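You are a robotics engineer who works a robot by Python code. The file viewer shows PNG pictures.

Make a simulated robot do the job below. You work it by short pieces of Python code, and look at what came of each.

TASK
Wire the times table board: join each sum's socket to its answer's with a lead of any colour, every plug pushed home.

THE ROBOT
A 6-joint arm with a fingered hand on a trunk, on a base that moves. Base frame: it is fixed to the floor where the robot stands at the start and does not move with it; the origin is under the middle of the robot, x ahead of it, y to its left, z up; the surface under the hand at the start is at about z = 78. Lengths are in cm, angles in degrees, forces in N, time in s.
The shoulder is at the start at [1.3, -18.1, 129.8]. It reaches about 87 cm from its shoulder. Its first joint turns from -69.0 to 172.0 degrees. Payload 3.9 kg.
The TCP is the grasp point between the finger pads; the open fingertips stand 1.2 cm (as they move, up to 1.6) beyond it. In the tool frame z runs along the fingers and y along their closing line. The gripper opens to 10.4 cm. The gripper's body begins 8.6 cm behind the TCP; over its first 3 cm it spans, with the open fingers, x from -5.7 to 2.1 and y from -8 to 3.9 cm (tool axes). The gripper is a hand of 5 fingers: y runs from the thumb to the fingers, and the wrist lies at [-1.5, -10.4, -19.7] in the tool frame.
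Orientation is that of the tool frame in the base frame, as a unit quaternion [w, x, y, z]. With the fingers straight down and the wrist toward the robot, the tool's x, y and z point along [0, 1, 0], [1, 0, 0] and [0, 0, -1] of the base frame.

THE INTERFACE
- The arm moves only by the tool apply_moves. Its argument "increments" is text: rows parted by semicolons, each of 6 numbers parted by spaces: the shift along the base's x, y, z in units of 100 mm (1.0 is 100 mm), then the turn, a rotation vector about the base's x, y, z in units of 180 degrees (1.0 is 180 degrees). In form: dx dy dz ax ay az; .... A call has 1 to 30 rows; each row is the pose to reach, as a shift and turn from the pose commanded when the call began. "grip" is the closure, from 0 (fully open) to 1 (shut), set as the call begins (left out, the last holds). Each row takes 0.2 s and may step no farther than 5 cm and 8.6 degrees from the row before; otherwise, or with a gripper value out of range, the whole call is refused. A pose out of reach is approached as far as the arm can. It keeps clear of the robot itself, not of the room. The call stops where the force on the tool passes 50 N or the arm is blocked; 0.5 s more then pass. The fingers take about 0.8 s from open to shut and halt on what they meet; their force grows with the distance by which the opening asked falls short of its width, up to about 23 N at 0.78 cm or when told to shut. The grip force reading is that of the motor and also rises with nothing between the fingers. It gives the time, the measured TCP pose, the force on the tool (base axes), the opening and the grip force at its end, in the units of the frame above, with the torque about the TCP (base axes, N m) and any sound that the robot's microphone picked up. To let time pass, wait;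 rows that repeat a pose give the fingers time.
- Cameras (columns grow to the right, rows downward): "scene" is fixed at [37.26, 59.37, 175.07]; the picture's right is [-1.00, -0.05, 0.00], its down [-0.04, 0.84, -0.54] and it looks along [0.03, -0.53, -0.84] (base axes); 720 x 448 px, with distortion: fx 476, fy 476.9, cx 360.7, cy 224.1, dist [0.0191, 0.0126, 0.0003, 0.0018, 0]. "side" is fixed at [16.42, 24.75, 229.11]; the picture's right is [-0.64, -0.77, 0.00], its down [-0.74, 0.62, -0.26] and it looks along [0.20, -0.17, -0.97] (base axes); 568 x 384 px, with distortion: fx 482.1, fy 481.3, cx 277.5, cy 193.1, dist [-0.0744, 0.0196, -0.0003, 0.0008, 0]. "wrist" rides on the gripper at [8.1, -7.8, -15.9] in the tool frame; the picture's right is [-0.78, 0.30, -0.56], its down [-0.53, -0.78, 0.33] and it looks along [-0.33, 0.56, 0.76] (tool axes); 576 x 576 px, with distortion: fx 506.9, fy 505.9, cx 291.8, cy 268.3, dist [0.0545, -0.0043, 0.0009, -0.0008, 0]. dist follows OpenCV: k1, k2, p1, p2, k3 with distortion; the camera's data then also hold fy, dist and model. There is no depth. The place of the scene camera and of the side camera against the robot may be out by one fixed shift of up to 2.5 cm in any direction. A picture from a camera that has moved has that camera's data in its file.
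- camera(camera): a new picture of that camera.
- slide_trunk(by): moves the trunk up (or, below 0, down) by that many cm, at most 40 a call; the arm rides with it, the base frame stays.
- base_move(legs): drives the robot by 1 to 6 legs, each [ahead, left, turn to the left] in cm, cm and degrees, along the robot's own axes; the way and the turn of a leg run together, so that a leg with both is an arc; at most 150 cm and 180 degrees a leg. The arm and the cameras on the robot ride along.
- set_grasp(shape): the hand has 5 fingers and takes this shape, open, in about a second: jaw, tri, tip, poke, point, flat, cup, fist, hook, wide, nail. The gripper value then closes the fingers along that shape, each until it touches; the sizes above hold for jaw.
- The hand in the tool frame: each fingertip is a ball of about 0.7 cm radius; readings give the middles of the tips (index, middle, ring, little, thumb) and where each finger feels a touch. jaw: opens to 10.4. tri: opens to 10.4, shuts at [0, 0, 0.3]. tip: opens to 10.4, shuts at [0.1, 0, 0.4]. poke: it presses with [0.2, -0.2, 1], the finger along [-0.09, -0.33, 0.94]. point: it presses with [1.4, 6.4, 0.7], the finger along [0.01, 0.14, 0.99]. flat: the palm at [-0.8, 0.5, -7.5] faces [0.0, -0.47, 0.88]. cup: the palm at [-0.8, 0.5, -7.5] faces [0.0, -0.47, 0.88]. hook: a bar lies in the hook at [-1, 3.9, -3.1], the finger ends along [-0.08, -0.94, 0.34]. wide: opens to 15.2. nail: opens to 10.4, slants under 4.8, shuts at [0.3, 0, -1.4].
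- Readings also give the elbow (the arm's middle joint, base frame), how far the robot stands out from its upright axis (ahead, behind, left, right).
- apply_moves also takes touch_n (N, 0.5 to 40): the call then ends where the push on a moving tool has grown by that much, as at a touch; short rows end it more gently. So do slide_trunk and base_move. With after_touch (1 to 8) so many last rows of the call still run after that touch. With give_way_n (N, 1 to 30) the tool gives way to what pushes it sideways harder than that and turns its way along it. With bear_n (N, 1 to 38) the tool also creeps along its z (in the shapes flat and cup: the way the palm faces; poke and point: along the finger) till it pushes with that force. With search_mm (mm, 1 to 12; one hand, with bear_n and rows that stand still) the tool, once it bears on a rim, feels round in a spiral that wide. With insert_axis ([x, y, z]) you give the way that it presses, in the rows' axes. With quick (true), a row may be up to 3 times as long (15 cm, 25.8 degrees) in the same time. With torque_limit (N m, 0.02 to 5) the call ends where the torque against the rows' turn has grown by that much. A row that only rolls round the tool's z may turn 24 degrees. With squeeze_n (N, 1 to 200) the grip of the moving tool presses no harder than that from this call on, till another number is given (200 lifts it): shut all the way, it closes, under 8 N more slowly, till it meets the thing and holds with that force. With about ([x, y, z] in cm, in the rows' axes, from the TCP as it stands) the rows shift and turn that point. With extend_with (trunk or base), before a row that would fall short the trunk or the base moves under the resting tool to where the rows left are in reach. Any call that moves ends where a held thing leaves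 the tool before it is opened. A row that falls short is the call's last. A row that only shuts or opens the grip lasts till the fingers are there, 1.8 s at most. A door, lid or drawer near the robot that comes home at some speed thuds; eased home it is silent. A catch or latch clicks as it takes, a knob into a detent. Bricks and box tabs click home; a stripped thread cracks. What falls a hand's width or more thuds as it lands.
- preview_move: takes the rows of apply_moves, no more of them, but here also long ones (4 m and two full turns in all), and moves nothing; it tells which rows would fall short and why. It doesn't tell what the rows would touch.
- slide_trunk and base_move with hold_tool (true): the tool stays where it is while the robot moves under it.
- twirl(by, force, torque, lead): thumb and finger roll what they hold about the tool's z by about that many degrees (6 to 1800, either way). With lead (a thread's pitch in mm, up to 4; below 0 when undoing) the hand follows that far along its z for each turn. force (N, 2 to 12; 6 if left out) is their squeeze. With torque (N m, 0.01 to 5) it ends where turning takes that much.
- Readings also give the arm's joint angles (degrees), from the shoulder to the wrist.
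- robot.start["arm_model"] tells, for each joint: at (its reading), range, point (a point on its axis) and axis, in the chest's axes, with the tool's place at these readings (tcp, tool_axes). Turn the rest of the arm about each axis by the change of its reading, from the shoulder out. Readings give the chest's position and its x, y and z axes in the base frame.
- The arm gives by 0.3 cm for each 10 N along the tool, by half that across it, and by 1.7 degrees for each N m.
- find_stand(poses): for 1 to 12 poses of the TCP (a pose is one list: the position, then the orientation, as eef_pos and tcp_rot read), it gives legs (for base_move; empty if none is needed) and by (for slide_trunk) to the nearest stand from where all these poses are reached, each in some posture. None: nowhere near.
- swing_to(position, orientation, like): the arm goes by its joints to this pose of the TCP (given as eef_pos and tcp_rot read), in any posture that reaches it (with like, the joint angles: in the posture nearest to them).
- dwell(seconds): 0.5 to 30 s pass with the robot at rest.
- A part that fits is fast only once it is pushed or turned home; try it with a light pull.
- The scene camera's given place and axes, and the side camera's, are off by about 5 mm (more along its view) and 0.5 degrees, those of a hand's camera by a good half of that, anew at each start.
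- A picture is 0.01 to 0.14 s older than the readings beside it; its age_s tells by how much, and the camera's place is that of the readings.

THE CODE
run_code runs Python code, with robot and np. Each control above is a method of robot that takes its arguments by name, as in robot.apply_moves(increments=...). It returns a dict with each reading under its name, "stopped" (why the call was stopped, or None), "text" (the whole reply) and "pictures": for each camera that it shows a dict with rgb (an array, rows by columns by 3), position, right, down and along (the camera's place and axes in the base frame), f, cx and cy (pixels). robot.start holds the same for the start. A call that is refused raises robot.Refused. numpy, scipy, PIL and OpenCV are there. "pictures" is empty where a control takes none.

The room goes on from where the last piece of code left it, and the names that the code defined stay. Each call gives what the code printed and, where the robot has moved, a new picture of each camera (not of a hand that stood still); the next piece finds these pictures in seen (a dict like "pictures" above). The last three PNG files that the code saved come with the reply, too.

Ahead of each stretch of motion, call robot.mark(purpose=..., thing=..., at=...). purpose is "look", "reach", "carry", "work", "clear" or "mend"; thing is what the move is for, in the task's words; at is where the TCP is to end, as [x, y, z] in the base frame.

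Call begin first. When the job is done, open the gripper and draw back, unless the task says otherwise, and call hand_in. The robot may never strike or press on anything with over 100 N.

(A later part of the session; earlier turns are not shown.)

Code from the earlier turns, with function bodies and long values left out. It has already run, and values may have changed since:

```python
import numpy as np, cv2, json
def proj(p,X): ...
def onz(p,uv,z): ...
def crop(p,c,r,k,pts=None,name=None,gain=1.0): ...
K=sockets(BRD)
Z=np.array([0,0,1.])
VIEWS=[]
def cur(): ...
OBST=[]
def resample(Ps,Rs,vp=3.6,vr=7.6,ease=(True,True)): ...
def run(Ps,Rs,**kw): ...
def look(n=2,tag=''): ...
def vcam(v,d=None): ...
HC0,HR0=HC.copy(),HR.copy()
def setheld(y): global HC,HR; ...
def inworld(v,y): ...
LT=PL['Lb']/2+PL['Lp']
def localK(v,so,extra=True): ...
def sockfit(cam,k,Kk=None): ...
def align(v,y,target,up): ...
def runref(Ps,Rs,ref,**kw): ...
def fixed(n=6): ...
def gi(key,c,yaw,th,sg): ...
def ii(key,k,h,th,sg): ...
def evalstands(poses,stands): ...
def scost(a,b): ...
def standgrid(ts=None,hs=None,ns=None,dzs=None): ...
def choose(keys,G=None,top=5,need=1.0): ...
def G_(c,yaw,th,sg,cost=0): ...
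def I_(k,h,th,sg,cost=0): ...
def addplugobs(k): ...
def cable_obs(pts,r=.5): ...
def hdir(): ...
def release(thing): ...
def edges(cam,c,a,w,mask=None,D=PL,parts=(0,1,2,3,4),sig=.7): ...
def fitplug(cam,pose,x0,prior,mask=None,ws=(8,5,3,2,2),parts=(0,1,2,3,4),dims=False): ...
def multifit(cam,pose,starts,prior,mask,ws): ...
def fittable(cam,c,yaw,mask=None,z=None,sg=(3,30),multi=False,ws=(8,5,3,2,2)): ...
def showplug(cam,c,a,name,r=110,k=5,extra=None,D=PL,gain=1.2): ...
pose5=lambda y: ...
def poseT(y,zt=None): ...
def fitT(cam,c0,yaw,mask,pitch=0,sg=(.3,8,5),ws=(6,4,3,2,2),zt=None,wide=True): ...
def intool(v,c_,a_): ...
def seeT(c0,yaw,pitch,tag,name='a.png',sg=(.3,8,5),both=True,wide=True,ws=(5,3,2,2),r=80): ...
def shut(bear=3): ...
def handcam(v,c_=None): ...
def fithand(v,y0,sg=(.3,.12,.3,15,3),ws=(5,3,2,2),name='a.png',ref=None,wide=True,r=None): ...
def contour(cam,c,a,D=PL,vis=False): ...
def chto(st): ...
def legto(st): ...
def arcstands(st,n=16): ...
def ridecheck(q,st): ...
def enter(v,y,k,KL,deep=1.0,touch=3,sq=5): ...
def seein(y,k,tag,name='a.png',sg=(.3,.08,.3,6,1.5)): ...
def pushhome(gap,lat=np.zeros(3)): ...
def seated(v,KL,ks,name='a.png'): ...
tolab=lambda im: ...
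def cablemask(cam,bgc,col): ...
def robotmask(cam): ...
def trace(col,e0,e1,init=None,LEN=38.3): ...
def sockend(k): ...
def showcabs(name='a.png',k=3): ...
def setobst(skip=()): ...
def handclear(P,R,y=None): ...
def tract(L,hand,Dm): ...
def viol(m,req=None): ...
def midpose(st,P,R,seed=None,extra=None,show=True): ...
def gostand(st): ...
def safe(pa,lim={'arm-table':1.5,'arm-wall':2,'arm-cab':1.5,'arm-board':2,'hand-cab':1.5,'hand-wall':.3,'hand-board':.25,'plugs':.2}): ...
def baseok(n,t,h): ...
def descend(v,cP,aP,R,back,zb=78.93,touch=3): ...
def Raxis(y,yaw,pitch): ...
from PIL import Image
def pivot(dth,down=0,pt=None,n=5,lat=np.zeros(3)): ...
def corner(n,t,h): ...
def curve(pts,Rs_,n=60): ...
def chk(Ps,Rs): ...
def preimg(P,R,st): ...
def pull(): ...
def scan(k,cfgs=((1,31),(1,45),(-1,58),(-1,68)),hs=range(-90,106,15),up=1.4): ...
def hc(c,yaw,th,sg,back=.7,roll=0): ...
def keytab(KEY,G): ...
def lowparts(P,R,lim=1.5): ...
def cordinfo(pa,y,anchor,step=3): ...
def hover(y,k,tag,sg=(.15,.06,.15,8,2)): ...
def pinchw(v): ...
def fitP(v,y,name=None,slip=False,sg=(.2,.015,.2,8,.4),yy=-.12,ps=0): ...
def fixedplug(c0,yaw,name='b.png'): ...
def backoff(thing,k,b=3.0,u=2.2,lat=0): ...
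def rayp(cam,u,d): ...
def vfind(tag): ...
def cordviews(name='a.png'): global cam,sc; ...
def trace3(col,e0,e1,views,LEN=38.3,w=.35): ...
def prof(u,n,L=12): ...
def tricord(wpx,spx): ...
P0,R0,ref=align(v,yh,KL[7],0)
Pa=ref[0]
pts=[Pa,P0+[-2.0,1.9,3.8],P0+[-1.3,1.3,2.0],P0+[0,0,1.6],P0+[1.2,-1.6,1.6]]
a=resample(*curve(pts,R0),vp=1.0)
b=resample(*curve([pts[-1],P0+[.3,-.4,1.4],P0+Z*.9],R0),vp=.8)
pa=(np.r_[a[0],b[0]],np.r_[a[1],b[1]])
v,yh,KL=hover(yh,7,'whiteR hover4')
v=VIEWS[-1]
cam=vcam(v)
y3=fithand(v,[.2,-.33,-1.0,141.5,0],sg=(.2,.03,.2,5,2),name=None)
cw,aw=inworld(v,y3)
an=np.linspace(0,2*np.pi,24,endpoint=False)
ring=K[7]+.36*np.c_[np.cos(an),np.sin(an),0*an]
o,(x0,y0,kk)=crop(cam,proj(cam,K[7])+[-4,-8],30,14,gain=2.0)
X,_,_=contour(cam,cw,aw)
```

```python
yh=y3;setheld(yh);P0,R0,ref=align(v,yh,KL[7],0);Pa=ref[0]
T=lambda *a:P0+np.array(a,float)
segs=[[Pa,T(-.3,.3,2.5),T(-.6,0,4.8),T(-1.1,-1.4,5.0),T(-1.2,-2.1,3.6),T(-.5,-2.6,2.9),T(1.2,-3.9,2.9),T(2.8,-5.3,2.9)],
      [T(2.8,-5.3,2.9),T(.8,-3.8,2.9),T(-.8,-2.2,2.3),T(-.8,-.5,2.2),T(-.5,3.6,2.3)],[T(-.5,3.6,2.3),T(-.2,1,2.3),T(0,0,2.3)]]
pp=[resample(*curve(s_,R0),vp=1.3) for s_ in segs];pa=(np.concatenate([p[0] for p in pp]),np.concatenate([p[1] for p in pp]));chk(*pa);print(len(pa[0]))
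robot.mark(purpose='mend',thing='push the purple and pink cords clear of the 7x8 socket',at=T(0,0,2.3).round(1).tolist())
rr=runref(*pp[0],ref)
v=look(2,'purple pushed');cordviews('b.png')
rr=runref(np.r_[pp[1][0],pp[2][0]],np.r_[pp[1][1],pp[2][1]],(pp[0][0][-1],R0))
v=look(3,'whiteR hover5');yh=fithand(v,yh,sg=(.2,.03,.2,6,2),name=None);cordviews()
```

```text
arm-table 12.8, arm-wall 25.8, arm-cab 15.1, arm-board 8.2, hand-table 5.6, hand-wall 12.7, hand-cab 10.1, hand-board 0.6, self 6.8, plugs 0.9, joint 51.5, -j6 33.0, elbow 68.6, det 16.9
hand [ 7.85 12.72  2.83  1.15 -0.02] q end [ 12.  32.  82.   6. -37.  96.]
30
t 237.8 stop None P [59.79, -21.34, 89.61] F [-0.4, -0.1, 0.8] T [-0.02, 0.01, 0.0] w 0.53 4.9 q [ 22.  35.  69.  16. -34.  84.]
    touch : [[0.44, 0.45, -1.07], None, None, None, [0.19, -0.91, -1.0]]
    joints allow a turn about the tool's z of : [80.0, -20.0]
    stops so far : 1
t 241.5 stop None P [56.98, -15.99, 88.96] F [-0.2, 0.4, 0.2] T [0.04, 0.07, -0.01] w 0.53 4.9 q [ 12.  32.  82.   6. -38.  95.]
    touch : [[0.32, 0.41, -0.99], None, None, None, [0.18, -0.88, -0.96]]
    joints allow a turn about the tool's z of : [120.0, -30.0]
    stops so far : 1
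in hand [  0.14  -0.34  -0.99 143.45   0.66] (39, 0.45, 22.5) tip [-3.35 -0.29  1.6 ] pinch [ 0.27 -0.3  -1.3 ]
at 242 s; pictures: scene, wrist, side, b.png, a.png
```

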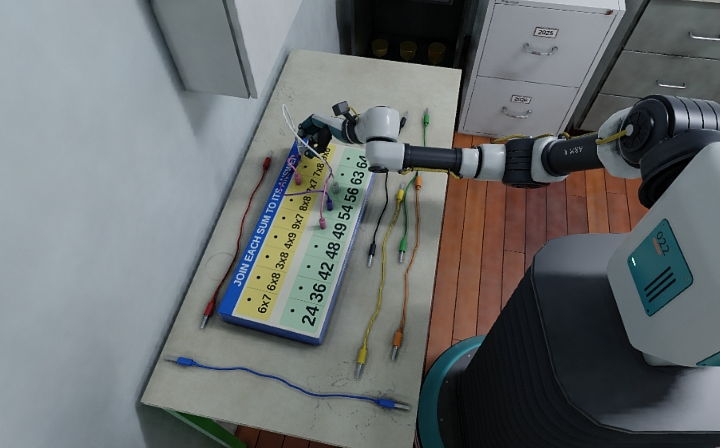

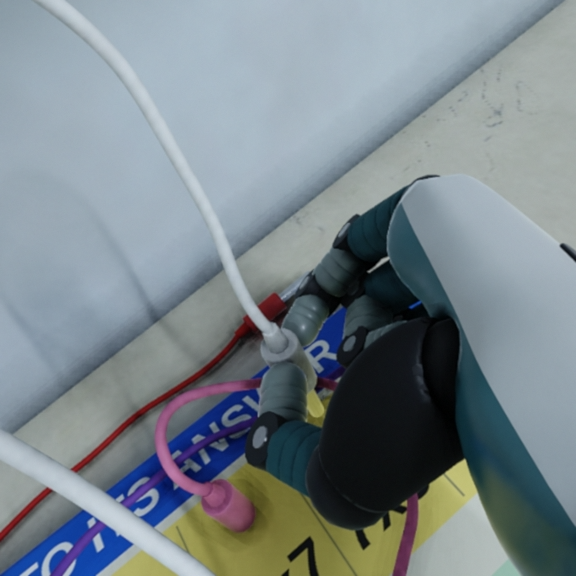

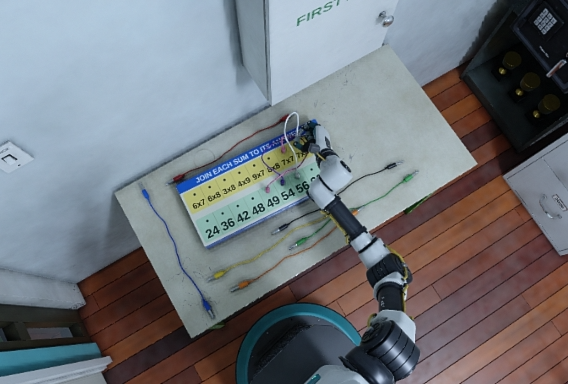

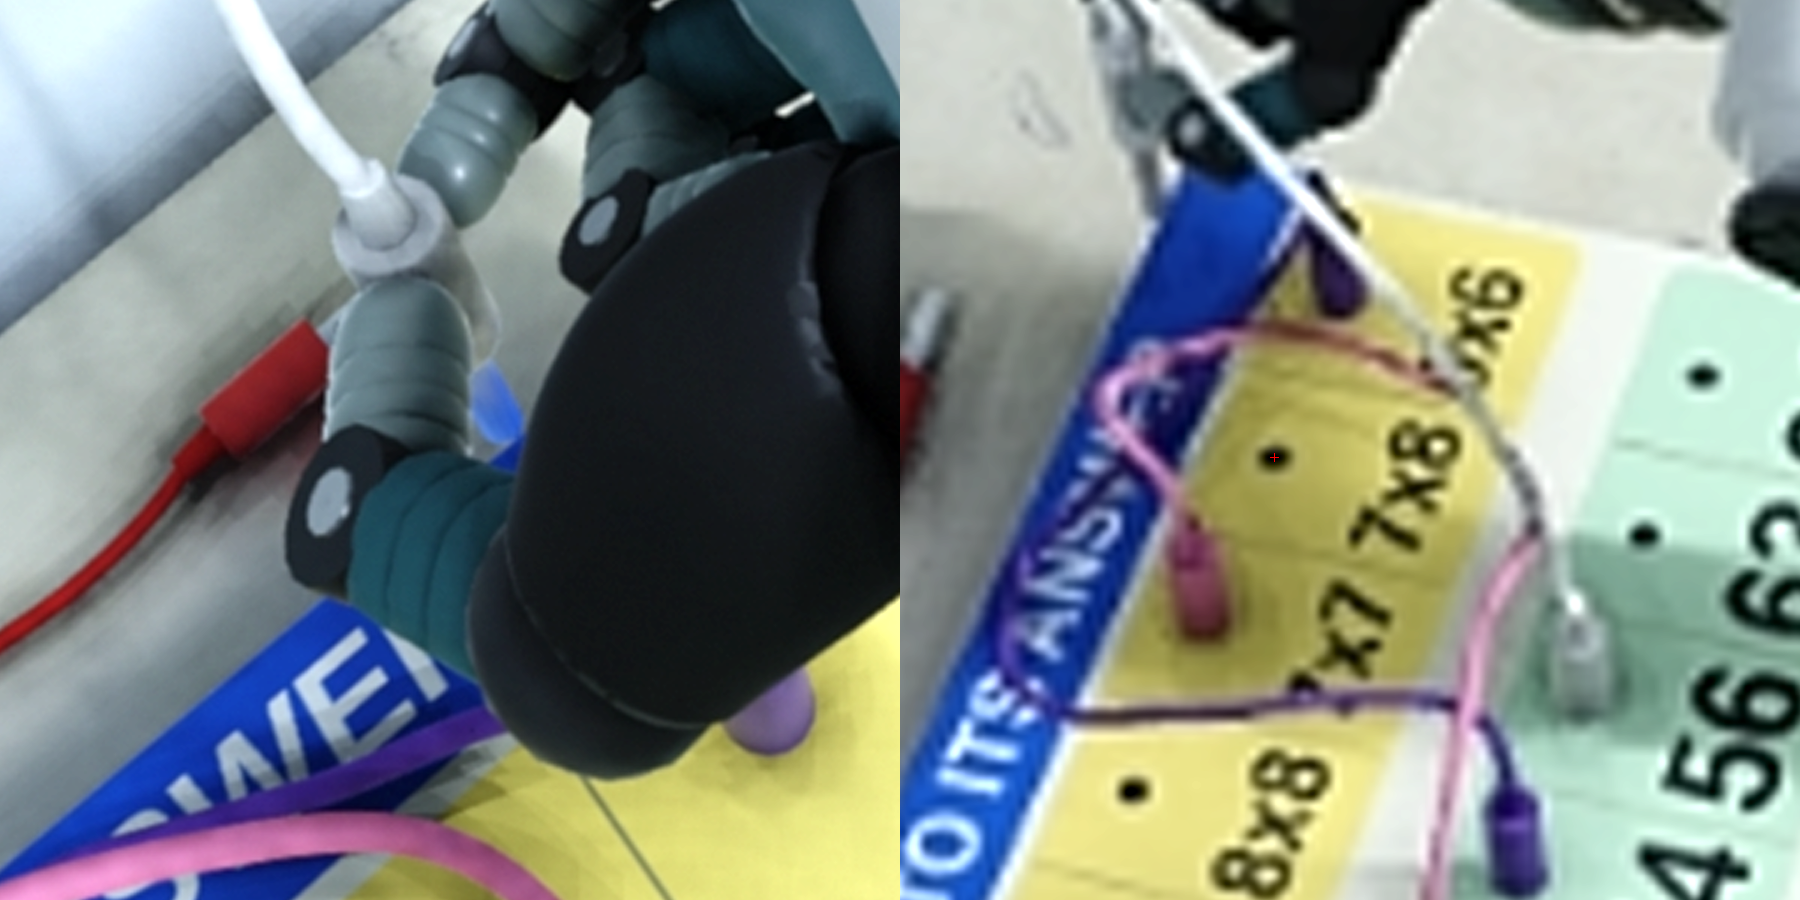

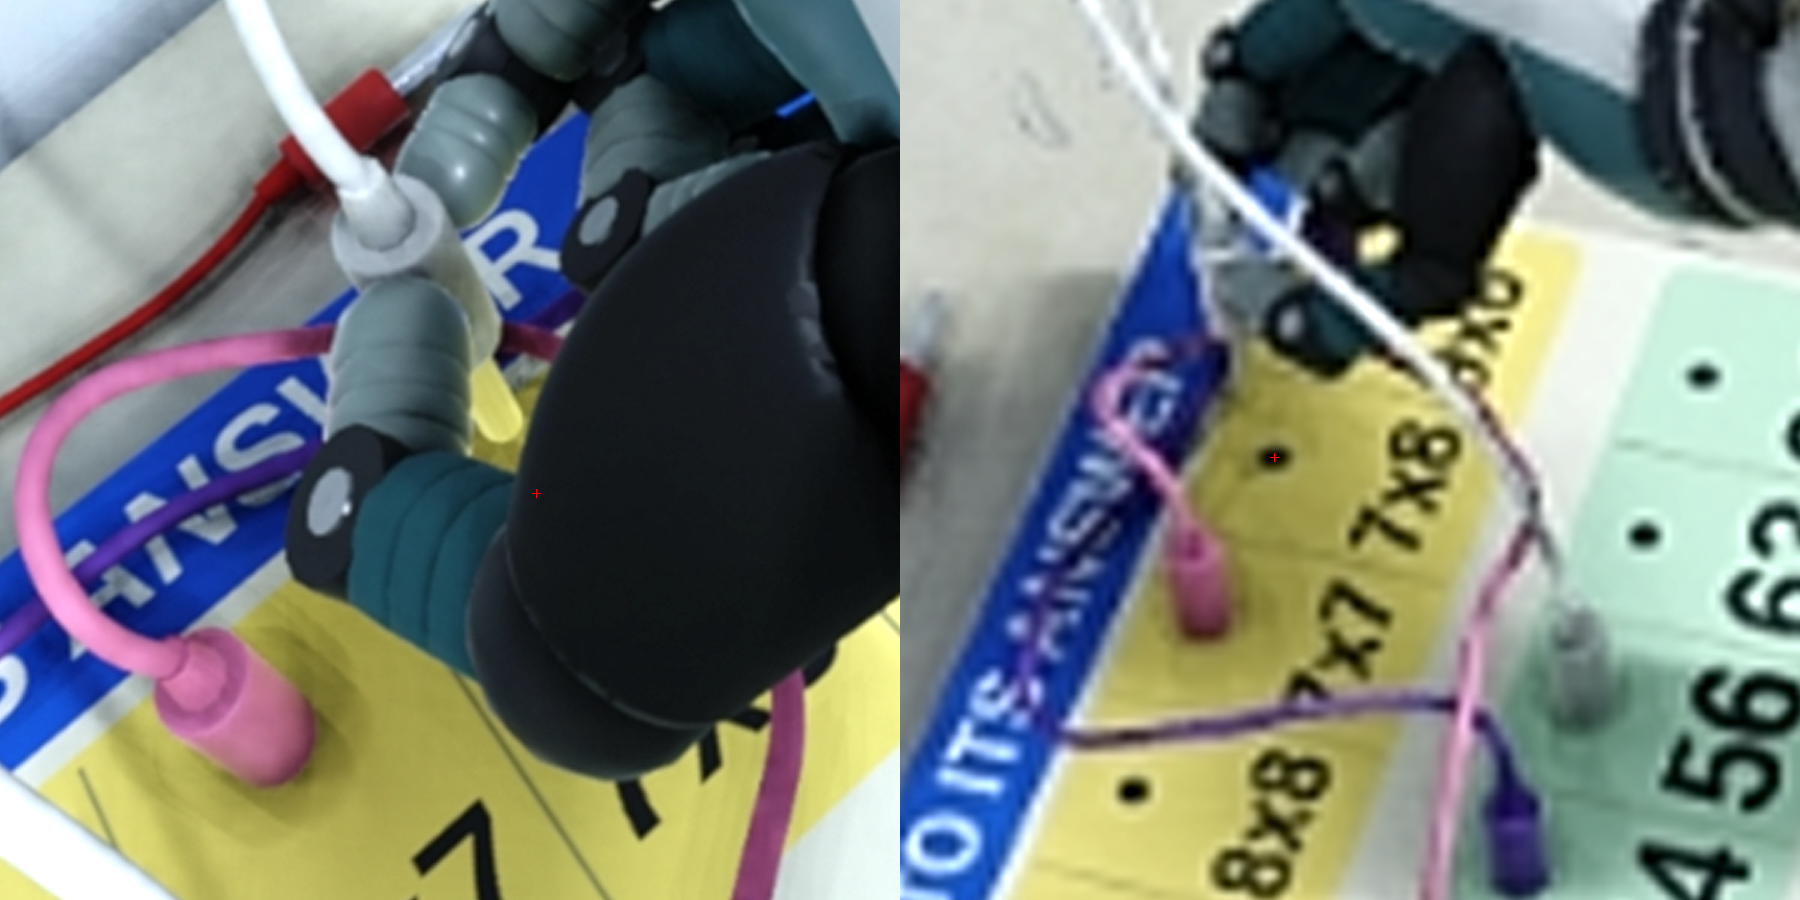

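```python
for u in np.array([(200,352),(325,340),(505,330),(552,346),(785,700)]):
    u=(u+.5)/3-.5+[150,270];print([(onz(cam,u,83.12+h)-K[7]).round(2).tolist() for h in(3,3.5,4,4.5,5)])
cb=vcam(vfind('purple pushed'));pxb=(np.array([(20,888),(150,858),(280,835),(370,830),(450,848),(520,885)])+.5)/3-.5+[150,270]
pxa=(np.array([(120,650),(45,560),(35,470),(80,400),(200,352),(325,340),(505,330),(552,346),(785,700),(775,800),(755,880)])+.5)/3-.5+[150,270]
trace('pink',sockend(6),sockend(13));C=trace3('pink',sockend(6),sockend(13),[(cam,pxa),(cb,pxb)]);print((C[2:26]-K[7]).round(2).tolist())
trace('purple',sockend(8),sockend(14))
pxa=(np.array([(15,630),(100,560),(200,500),(310,455),(540,322),(575,302)])+.5)/3-.5+[150,270];pxb=(np.array([(150,828),(280,795),(380,760),(490,725)])+.5)/3-.5+[150,270]
C2=trace3('purple',sockend(8),sockend(14),[(cam,pxa),(cb,pxb)]);print((C2[:24]-K[7]).round(1).tolist())
```

```text
[[4.31, 1.9, 3.0], [3.95, 1.94, 3.5], [3.6, 1.98, 4.0], [3.25, 2.03, 4.5], [2.9, 2.07, 5.0]]
[[2.78, 0.61, 3.0], [2.47, 0.69, 3.5], [2.16, 0.76, 4.0], [1.84, 0.84, 4.5], [1.53, 0.91, 5.0]]
[[0.62, -1.08, 3.0], [0.36, -0.96, 3.5], [0.1, -0.84, 4.0], [-0.16, -0.72, 4.5], [-0.42, -0.61, 5.0]]
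[[-0.11, -1.28, 3.0], [-0.35, -1.16, 3.5], [-0.59, -1.03, 4.0], [-0.83, -0.91, 4.5], [-1.07, -0.79, 5.0]]
[[-5.2, 0.56, 3.0], [-5.31, 0.64, 3.5], [-5.42, 0.71, 4.0], [-5.53, 0.79, 4.5], [-5.64, 0.87, 5.0]]
pink cost 47 top [ 58.5 -12.1  90.4]
cost 70.0192497217615
[[1.09, 5.21, 4.17], [1.14, 5.31, 4.78], [1.27, 5.34, 5.34], [1.51, 5.26, 5.86], [1.84, 5.02, 6.32], [2.16, 4.64, 6.66], [2.4, 4.12, 6.81], [2.47, 3.45, 6.71], [2.33, 2.65, 6.34], [1.99, 1.79, 5.81], [1.47, 0.92, 5.23], [0.81, 0.12, 4.75], [0.02, -0.55, 4.44], [-0.84, -1.05, 4.31], [-1.75, -1.34, 4.28], [-2.65, -1.36, 4.29], [-3.51, -1.1, 4.26], [-4.3, -0.55, 4.16], [-4.99, 0.19, 4.04], [-5.56, 1.06, 3.93], [-6.01, 1.96, 3.85], [-6.31, 2.83, 3.85], [-6.5, 3.65, 3.92], [-6.59, 4.46, 4.05]]
purple cost 37 top [52.5 -2.6 91.2]
cost 49.574335231524046
[[-1.1, -5.1, 2.7], [-1.1, -5.0, 3.3], [-0.9, -4.6, 3.5], [-0.6, -4.0, 3.3], [-0.3, -3.5, 3.0], [0.1, -3.0, 2.5], [0.5, -2.5, 2.0], [1.0, -2.1, 1.4], [1.5, -1.7, 0.7], [2.1, -1.3, -0.1], [2.8, -0.8, -1.0], [3.5, -0.2, -1.8], [4.3, 0.4, -2.6], [4.9, 1.0, -3.0], [5.4, 1.6, -3.2], [5.7, 2.3, -3.1], [6.0, 3.0, -2.7], [6.0, 3.7, -2.2], [6.0, 4.5, -1.6], [5.8, 5.3, -1.0], [5.5, 6.1, -0.4], [5.3, 7.0, 0.3], [5.0, 7.8, 0.9], [4.8, 8.5, 1.6]]
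at 242 s; pictures: none, as the robot has not moved
```

```python
P0,R0,ref=align(v,yh,KL[7],0);Pa=ref[0]
pa=resample(*curve([Pa,T(-.8,.95,2.2),T(-1.1,1.3,1.3),T(-1.1,1.3,.3)],R0),vp=.9);chk(*pa)
robot.mark(purpose='carry',thing='white lead to the 7x8 socket',at=T(0,0,.3).round(1).tolist())
rr=runref(*pa,ref);v=look(2,'inside low');cordviews('b.png')
pb=resample(*curve([pa[0][-1],T(-.5,.6,.3),T(0,0,.3)],R0),vp=.6)
rr=runref(*pb,(pa[0][-1],R0));v=look(3,'whiteR hover6');yh=fithand(v,yh,sg=(.2,.03,.2,6,2),name=None);cordviews()
cw,aw=inworld(v,yh);print('tip',cw+aw*LT-K[7],aw)
for u in np.array([(505,330)]):
    u=(u+.5)/3-.5+[150,270];print([(onz(cam,u,83.12+h)-K[7]).round(2).tolist() for h in(3,3.5,4,4.5,5)])
```

```text
arm-table 11.9, arm-wall 29.6, arm-cab 18.8, arm-board 7.9, hand-table 5.4, hand-wall 16.4, hand-cab 14.2, hand-board 0.3, self 7.2, plugs 1.0, joint 53.4, -j6 33.6, elbow 81.6, det 17.0
hand [ 7.44 16.44  2.42  1.8   0.08] q end [  9.  30.  82.   2. -34.  99.]
t 243.3 stop None P [55.76, -14.62, 87.26] F [0.2, 0.1, -0.7] T [0.04, 0.04, 0.01] w 0.53 4.7 q [  9.  30.  83.   2. -34.  99.]
    touch : [[0.29, 0.42, -0.99], None, None, None, [0.22, -0.91, -0.97]]
    joints allow a turn about the tool's z of : [130.0, -30.0]
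    stops so far : 1
t 244.9 stop None P [56.81, -15.97, 87.15] F [-0.7, 1.1, 0.8] T [-0.01, 0.0, -0.03] w 0.52 4.9 q [ 12.  31.  79.   4. -33.  97.]
    touch : [[0.33, 0.31, -1.01], None, None, None, [0.17, -0.91, -0.99]]
    joints allow a turn about the tool's z of : [110.0, -30.0]
    stops so far : 1
in hand [  0.16  -0.34  -1.04 142.39   1.21] (36, 0.3, 25.2) tip [-3.28 -0.25  1.62] pinch [ 0.27 -0.3  -1.3 ]
tip [-0.01  0.11  0.23] [ 0.02  0.   -1.  ]
[[-0.56, -0.36, 3.0], [-0.84, -0.24, 3.5], [-1.11, -0.13, 4.0], [-1.38, -0.01, 4.5], [-1.66, 0.1, 5.0]]
at 245 s; pictures: scene, wrist, side, b.png, a.png
```

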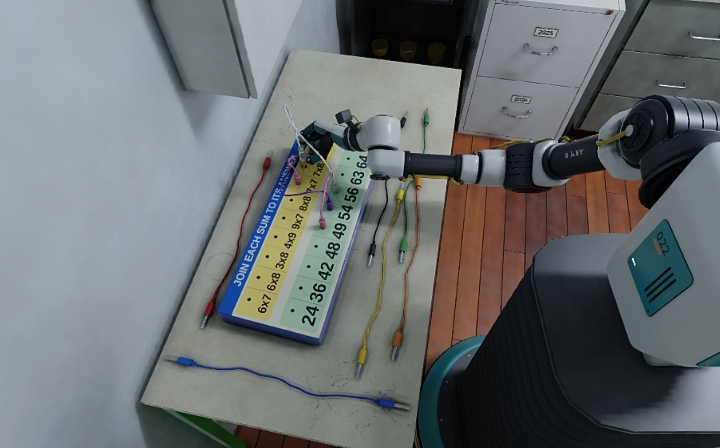

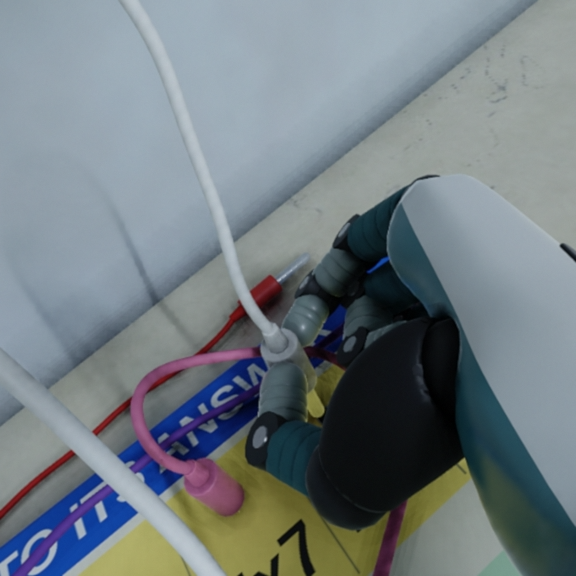

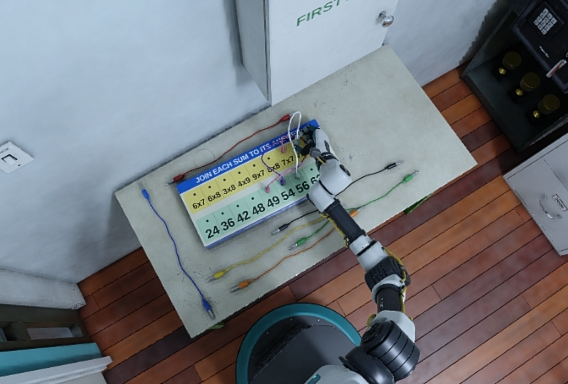

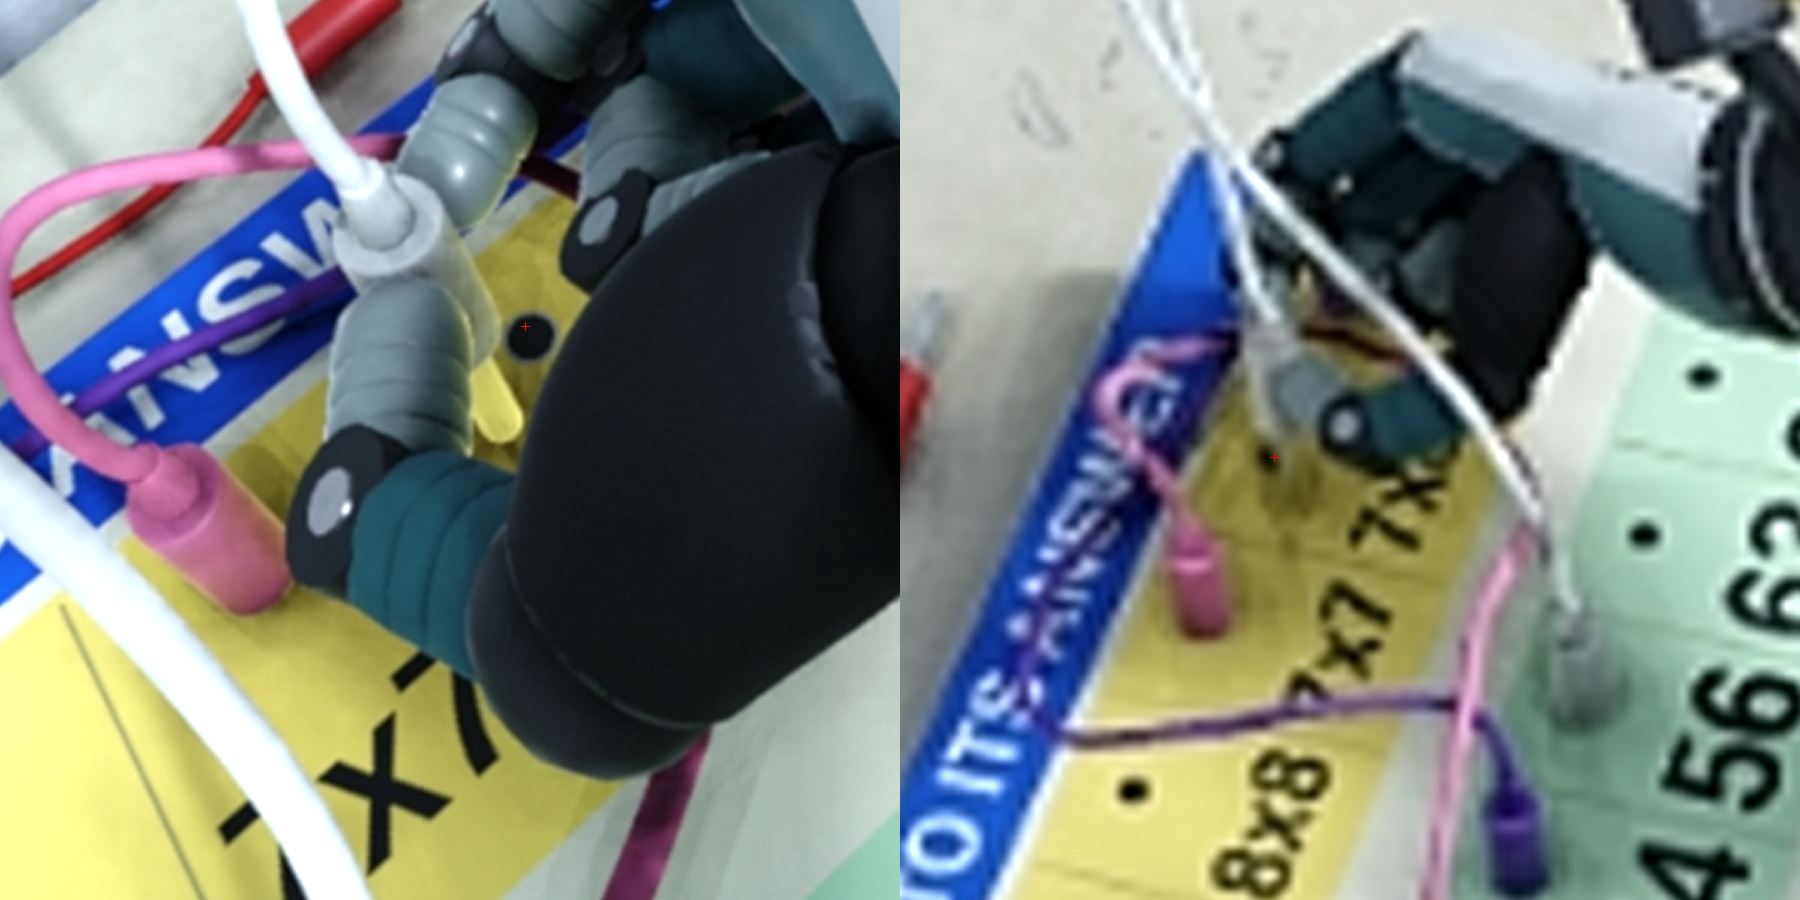

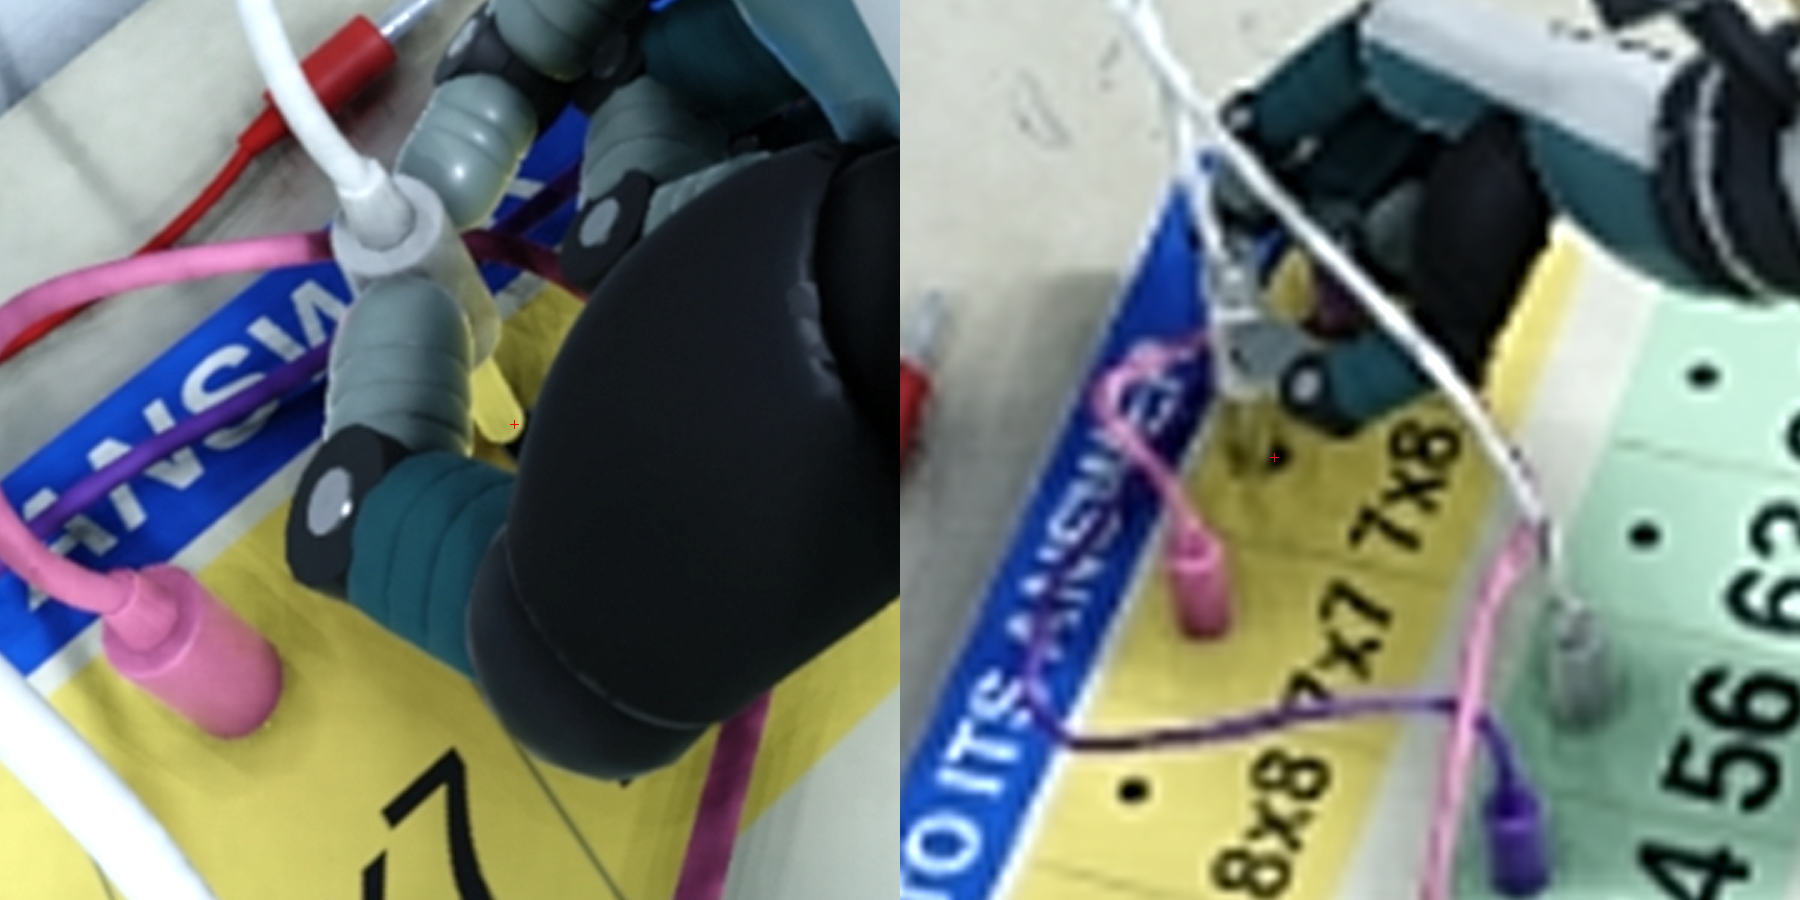

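```python
iv=len(VIEWS)-2;ci=vcam(VIEWS[iv]);p=sockfit(ci,7);print(VIEWS[iv]['tag'],p,proj(ci,K[7]))
if p is None:p=(np.array([531,336.5])+.5)/3-.5+[150,270]
S7=onz(ci,p,K[7][2]);print(S7-K[7])
cam=vcam(v)
def pinview(v,y,S,name='a.png'):
    cam=vcam(v);cw,aw=inworld(v,y);an=np.linspace(0,2*np.pi,24,endpoint=False);ring=S+.36*np.c_[np.cos(an),np.sin(an),0*an]
    o,(x0,y0,kk)=crop(cam,proj(cam,S)+[-4,-12],32,13,gain=1.6)
    for u in proj(cam,ring):cv2.circle(o,(int((u[0]-x0+.5)*kk),int((u[1]-y0+.5)*kk)),2,(255,0,0),-1)
    for u in proj(cam,contour(cam,cw,aw)[0]):cv2.circle(o,(int((u[0]-x0+.5)*kk),int((u[1]-y0+.5)*kk)),2,(0,255,0),-1)
    Image.fromarray(o).save(name);print('tip-S',cw+aw*LT-S,aw)
yh=fithand(v,yh+[0,0,0,0,-2],sg=(.2,.03,.2,6,3),name='b.png');pinview(v,yh,S7)
```

```text
inside low None [324.74 378.36]
[-0.19  0.08  0.  ]
in hand [  0.16  -0.35  -1.04 142.45   1.09] (36, 0.28, 25.4) tip [-3.29 -0.27  1.61] pinch [ 0.27 -0.3  -1.3 ]
tip-S [0.16 0.04 0.23] [ 0.02  0.   -1.  ]
at 245 s; pictures: b.png, a.png
```

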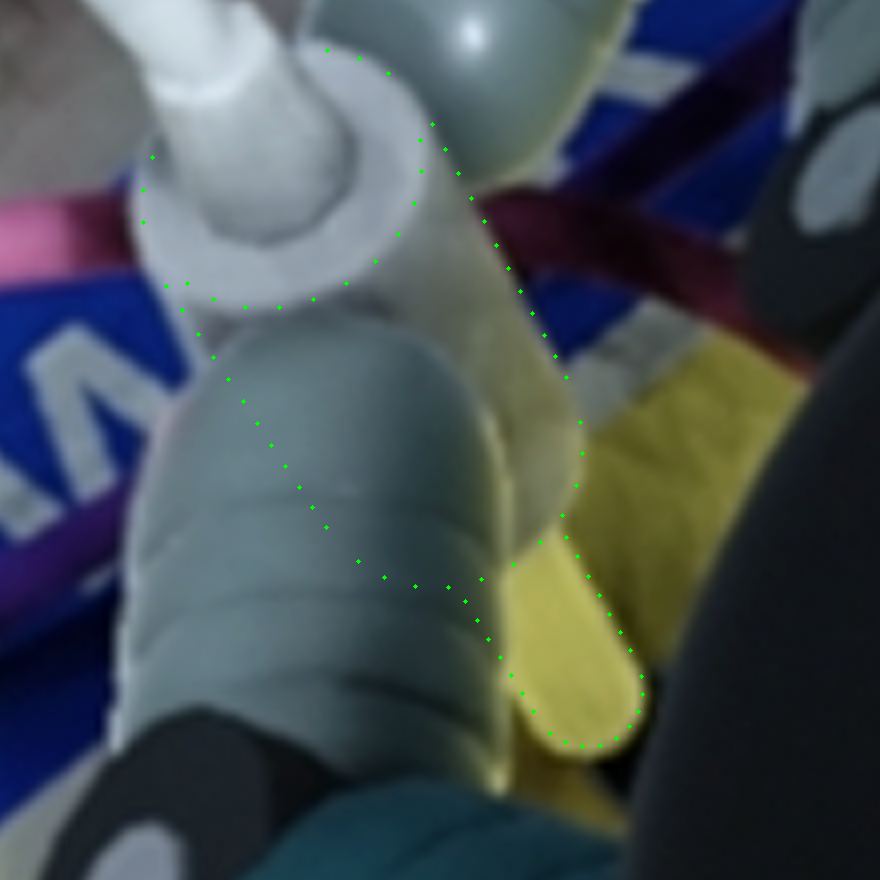

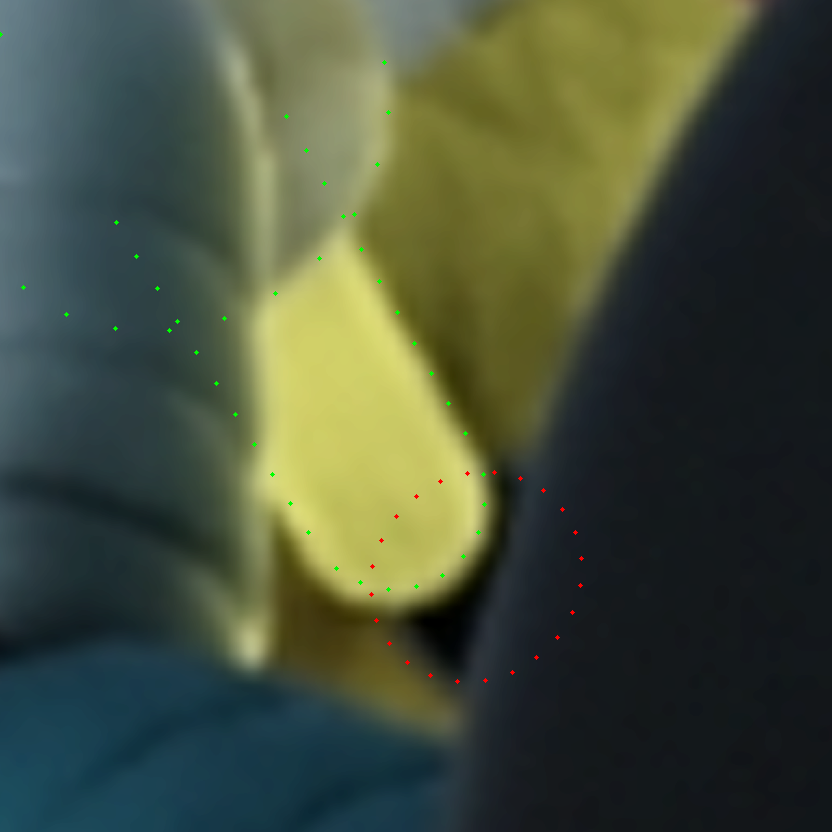

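```python
o,(x0,y0,kk)=crop(cam,proj(cam,S7)+[-4,-12],32,13);f_=lambda u:onz(cam,(np.array(u)+.5)/kk-.5+[x0,y0],K[7][2])
lat=f_((497,566))-f_((423,563));print(lat)
Pa,Ra=cur();Ps=np.array([Pa+lat*.7,Pa+lat]+[Pa+lat-Z*.135*i for i in range(1,8)])
robot.mark(purpose='work',thing='plug into the 7x8 socket',at=(Pa-Z*3.3).round(1).tolist())
rr=run(Ps,np.array([Ra]*len(Ps)),touch_n=7)
v=look(3,'whiteR in2');y3=fithand(v,yh,sg=(.25,.03,.25,6,3),name='b.png');pinview(v,y3,S7)
```

```text
[-0.21 -0.14  0.  ]
t 247.1 stop None P [56.46, -16.07, 86.42] F [-0.4, 3.2, 3.7] T [-0.15, 0.07, 0.0] w 0.52 4.8 q [ 12.  30.  78.   3. -32.  97.]
    touch : [[0.35, 0.44, -1.12], None, None, None, [0.18, -0.95, -0.89]]
    joints allow a turn about the tool's z of : [110.0, -30.0]
    stops so far : 1
in hand [  0.2   -0.36  -1.05 143.77   0.47] (38, 0.4, 25.1) tip [-3.31 -0.32  1.52] pinch [ 0.27 -0.3  -1.3 ]
tip-S [-0.04 -0.1  -0.35] [-0. -0. -1.]
at 247 s; pictures: scene, wrist, side, b.png, a.png
```

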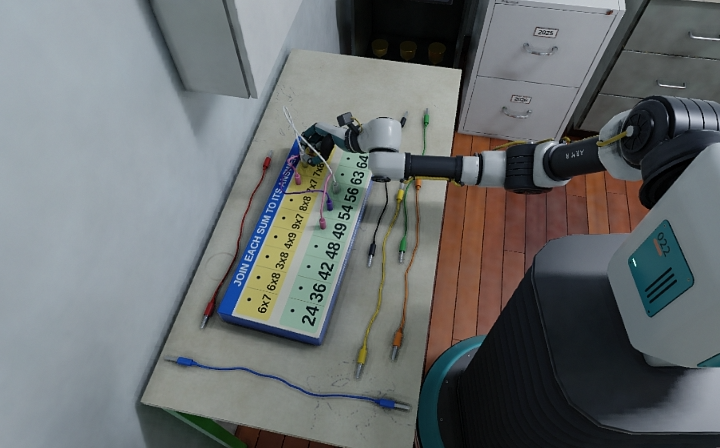

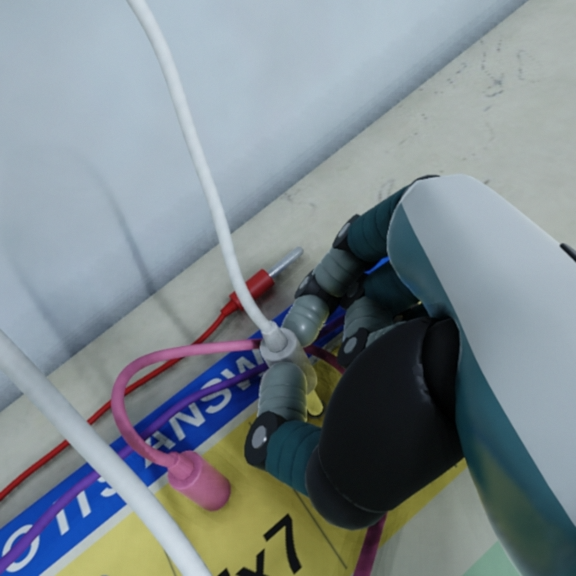

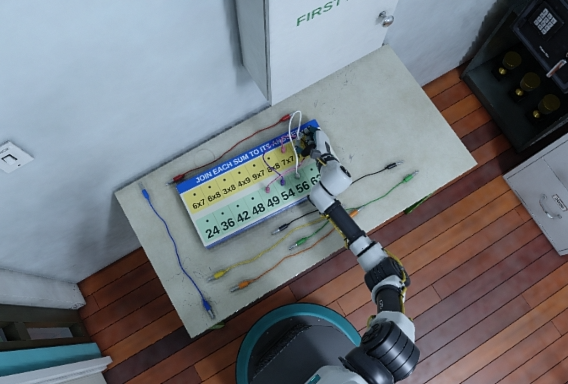

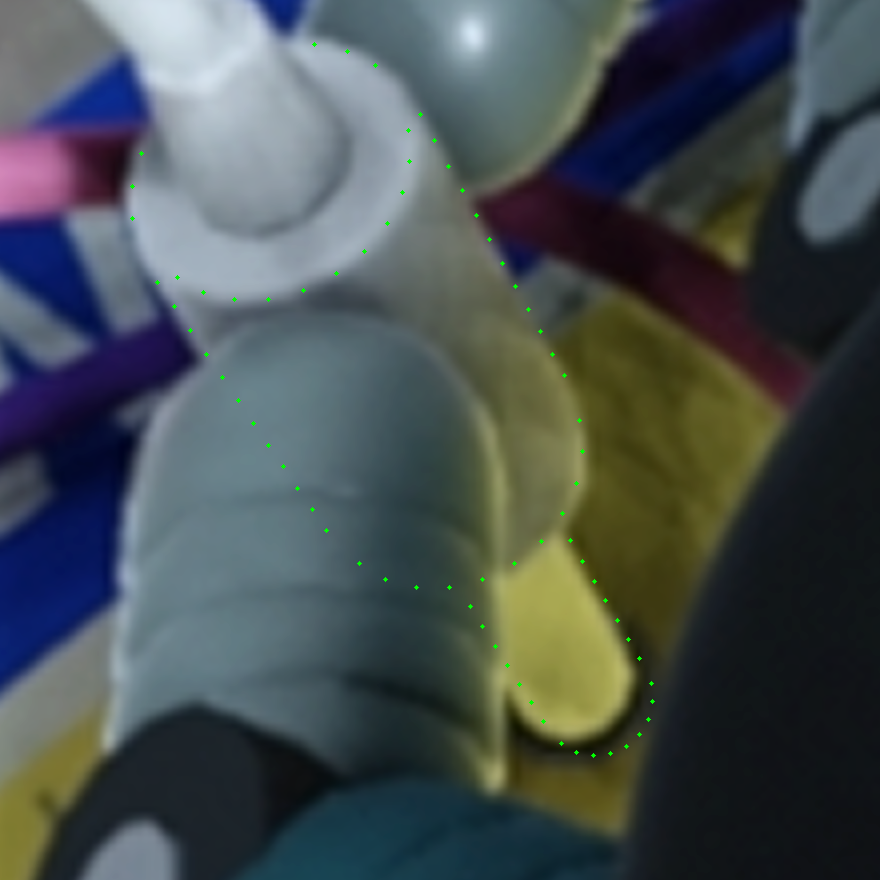

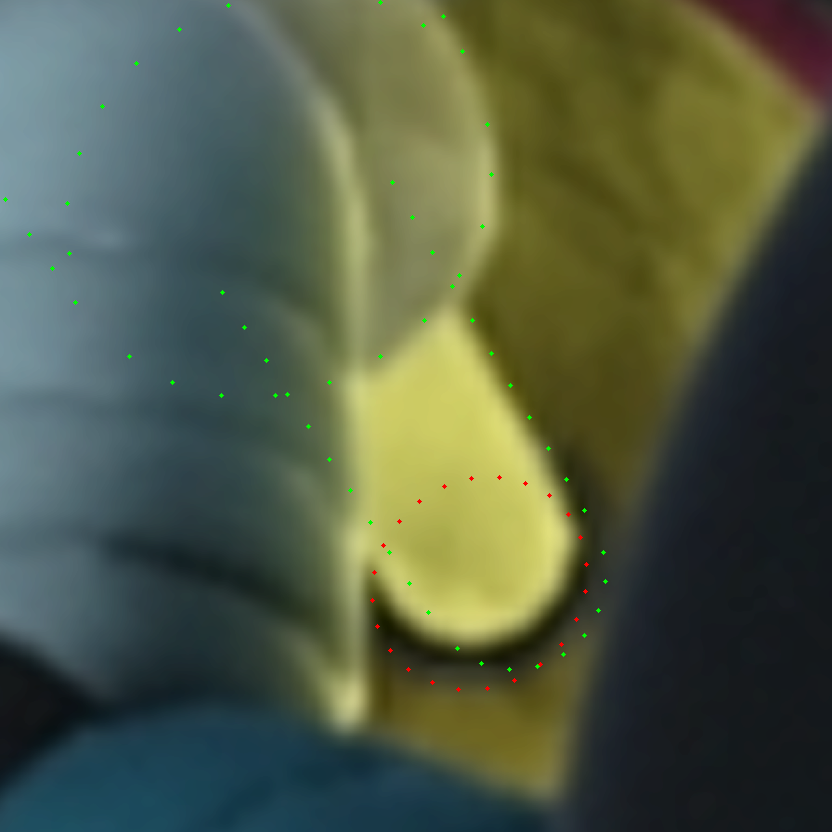

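```python
Ps,Rs=pivot(32,down=0,n=8,pt=np.array([.27,-.26,-1.05]));dn=np.array([.15,.3,.42,.52,.6,.68,.75,.8]);Ps=Ps-np.outer(dn,Z)
chk(Ps,Rs);chk(Ps[-1:]-Z*2.4,Rs[-1:])
robot.mark(purpose='work',thing='plug into the 7x8 socket',at=(Ps[-1]-Z*2).round(1).tolist())
rr=run(Ps,Rs,touch_n=9)
v=look(3,'whiteR pivoted');print('pinch rel',pinchw(v)-K[7]);cordviews()
```

```text
arm-table 12.2, arm-wall 24.7, arm-cab 13.3, arm-board 7.6, hand-table 4.3, hand-wall 15.9, hand-cab 7.3, hand-board -0.7, self 6.5, plugs 0.2, joint 48.0, -j6 34.2, elbow 71.9, det 17.8
hand [ 6.91 15.91  1.89  0.21 -0.52] q end [ 26.  25.  72.  -2. -64.  73.]
arm-table 13.6, arm-wall 24.7, arm-cab 14.1, arm-board 10.3, hand-table 2.1, hand-wall 15.9, hand-cab 8.7, hand-board -2.9, self 6.2, plugs -0.4, joint 47.0, -j6 60.2, elbow 68.0, det 29.9
hand [ 5.58 15.91  0.56 -0.37 -0.02] q end [ 26.  24.  68.  -4. -60.  73.]
t 249.2 stop None P [56.07, -16.38, 85.47] F [-2.1, 2.1, 5.5] T [-0.01, -0.06, 0.0] w 0.56 4.7 q [ 26.  25.  73.  -3. -65.  73.]
    touch : [[0.39, 0.42, -0.92], None, None, None, [0.52, -0.87, -0.83]]
    joints allow a turn about the tool's z of : [70.0, -110.0]
    stops so far : 1
pinch rel [-0.29 -0.14  3.57]
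at 249 s; pictures: scene, wrist, side, a.png
```

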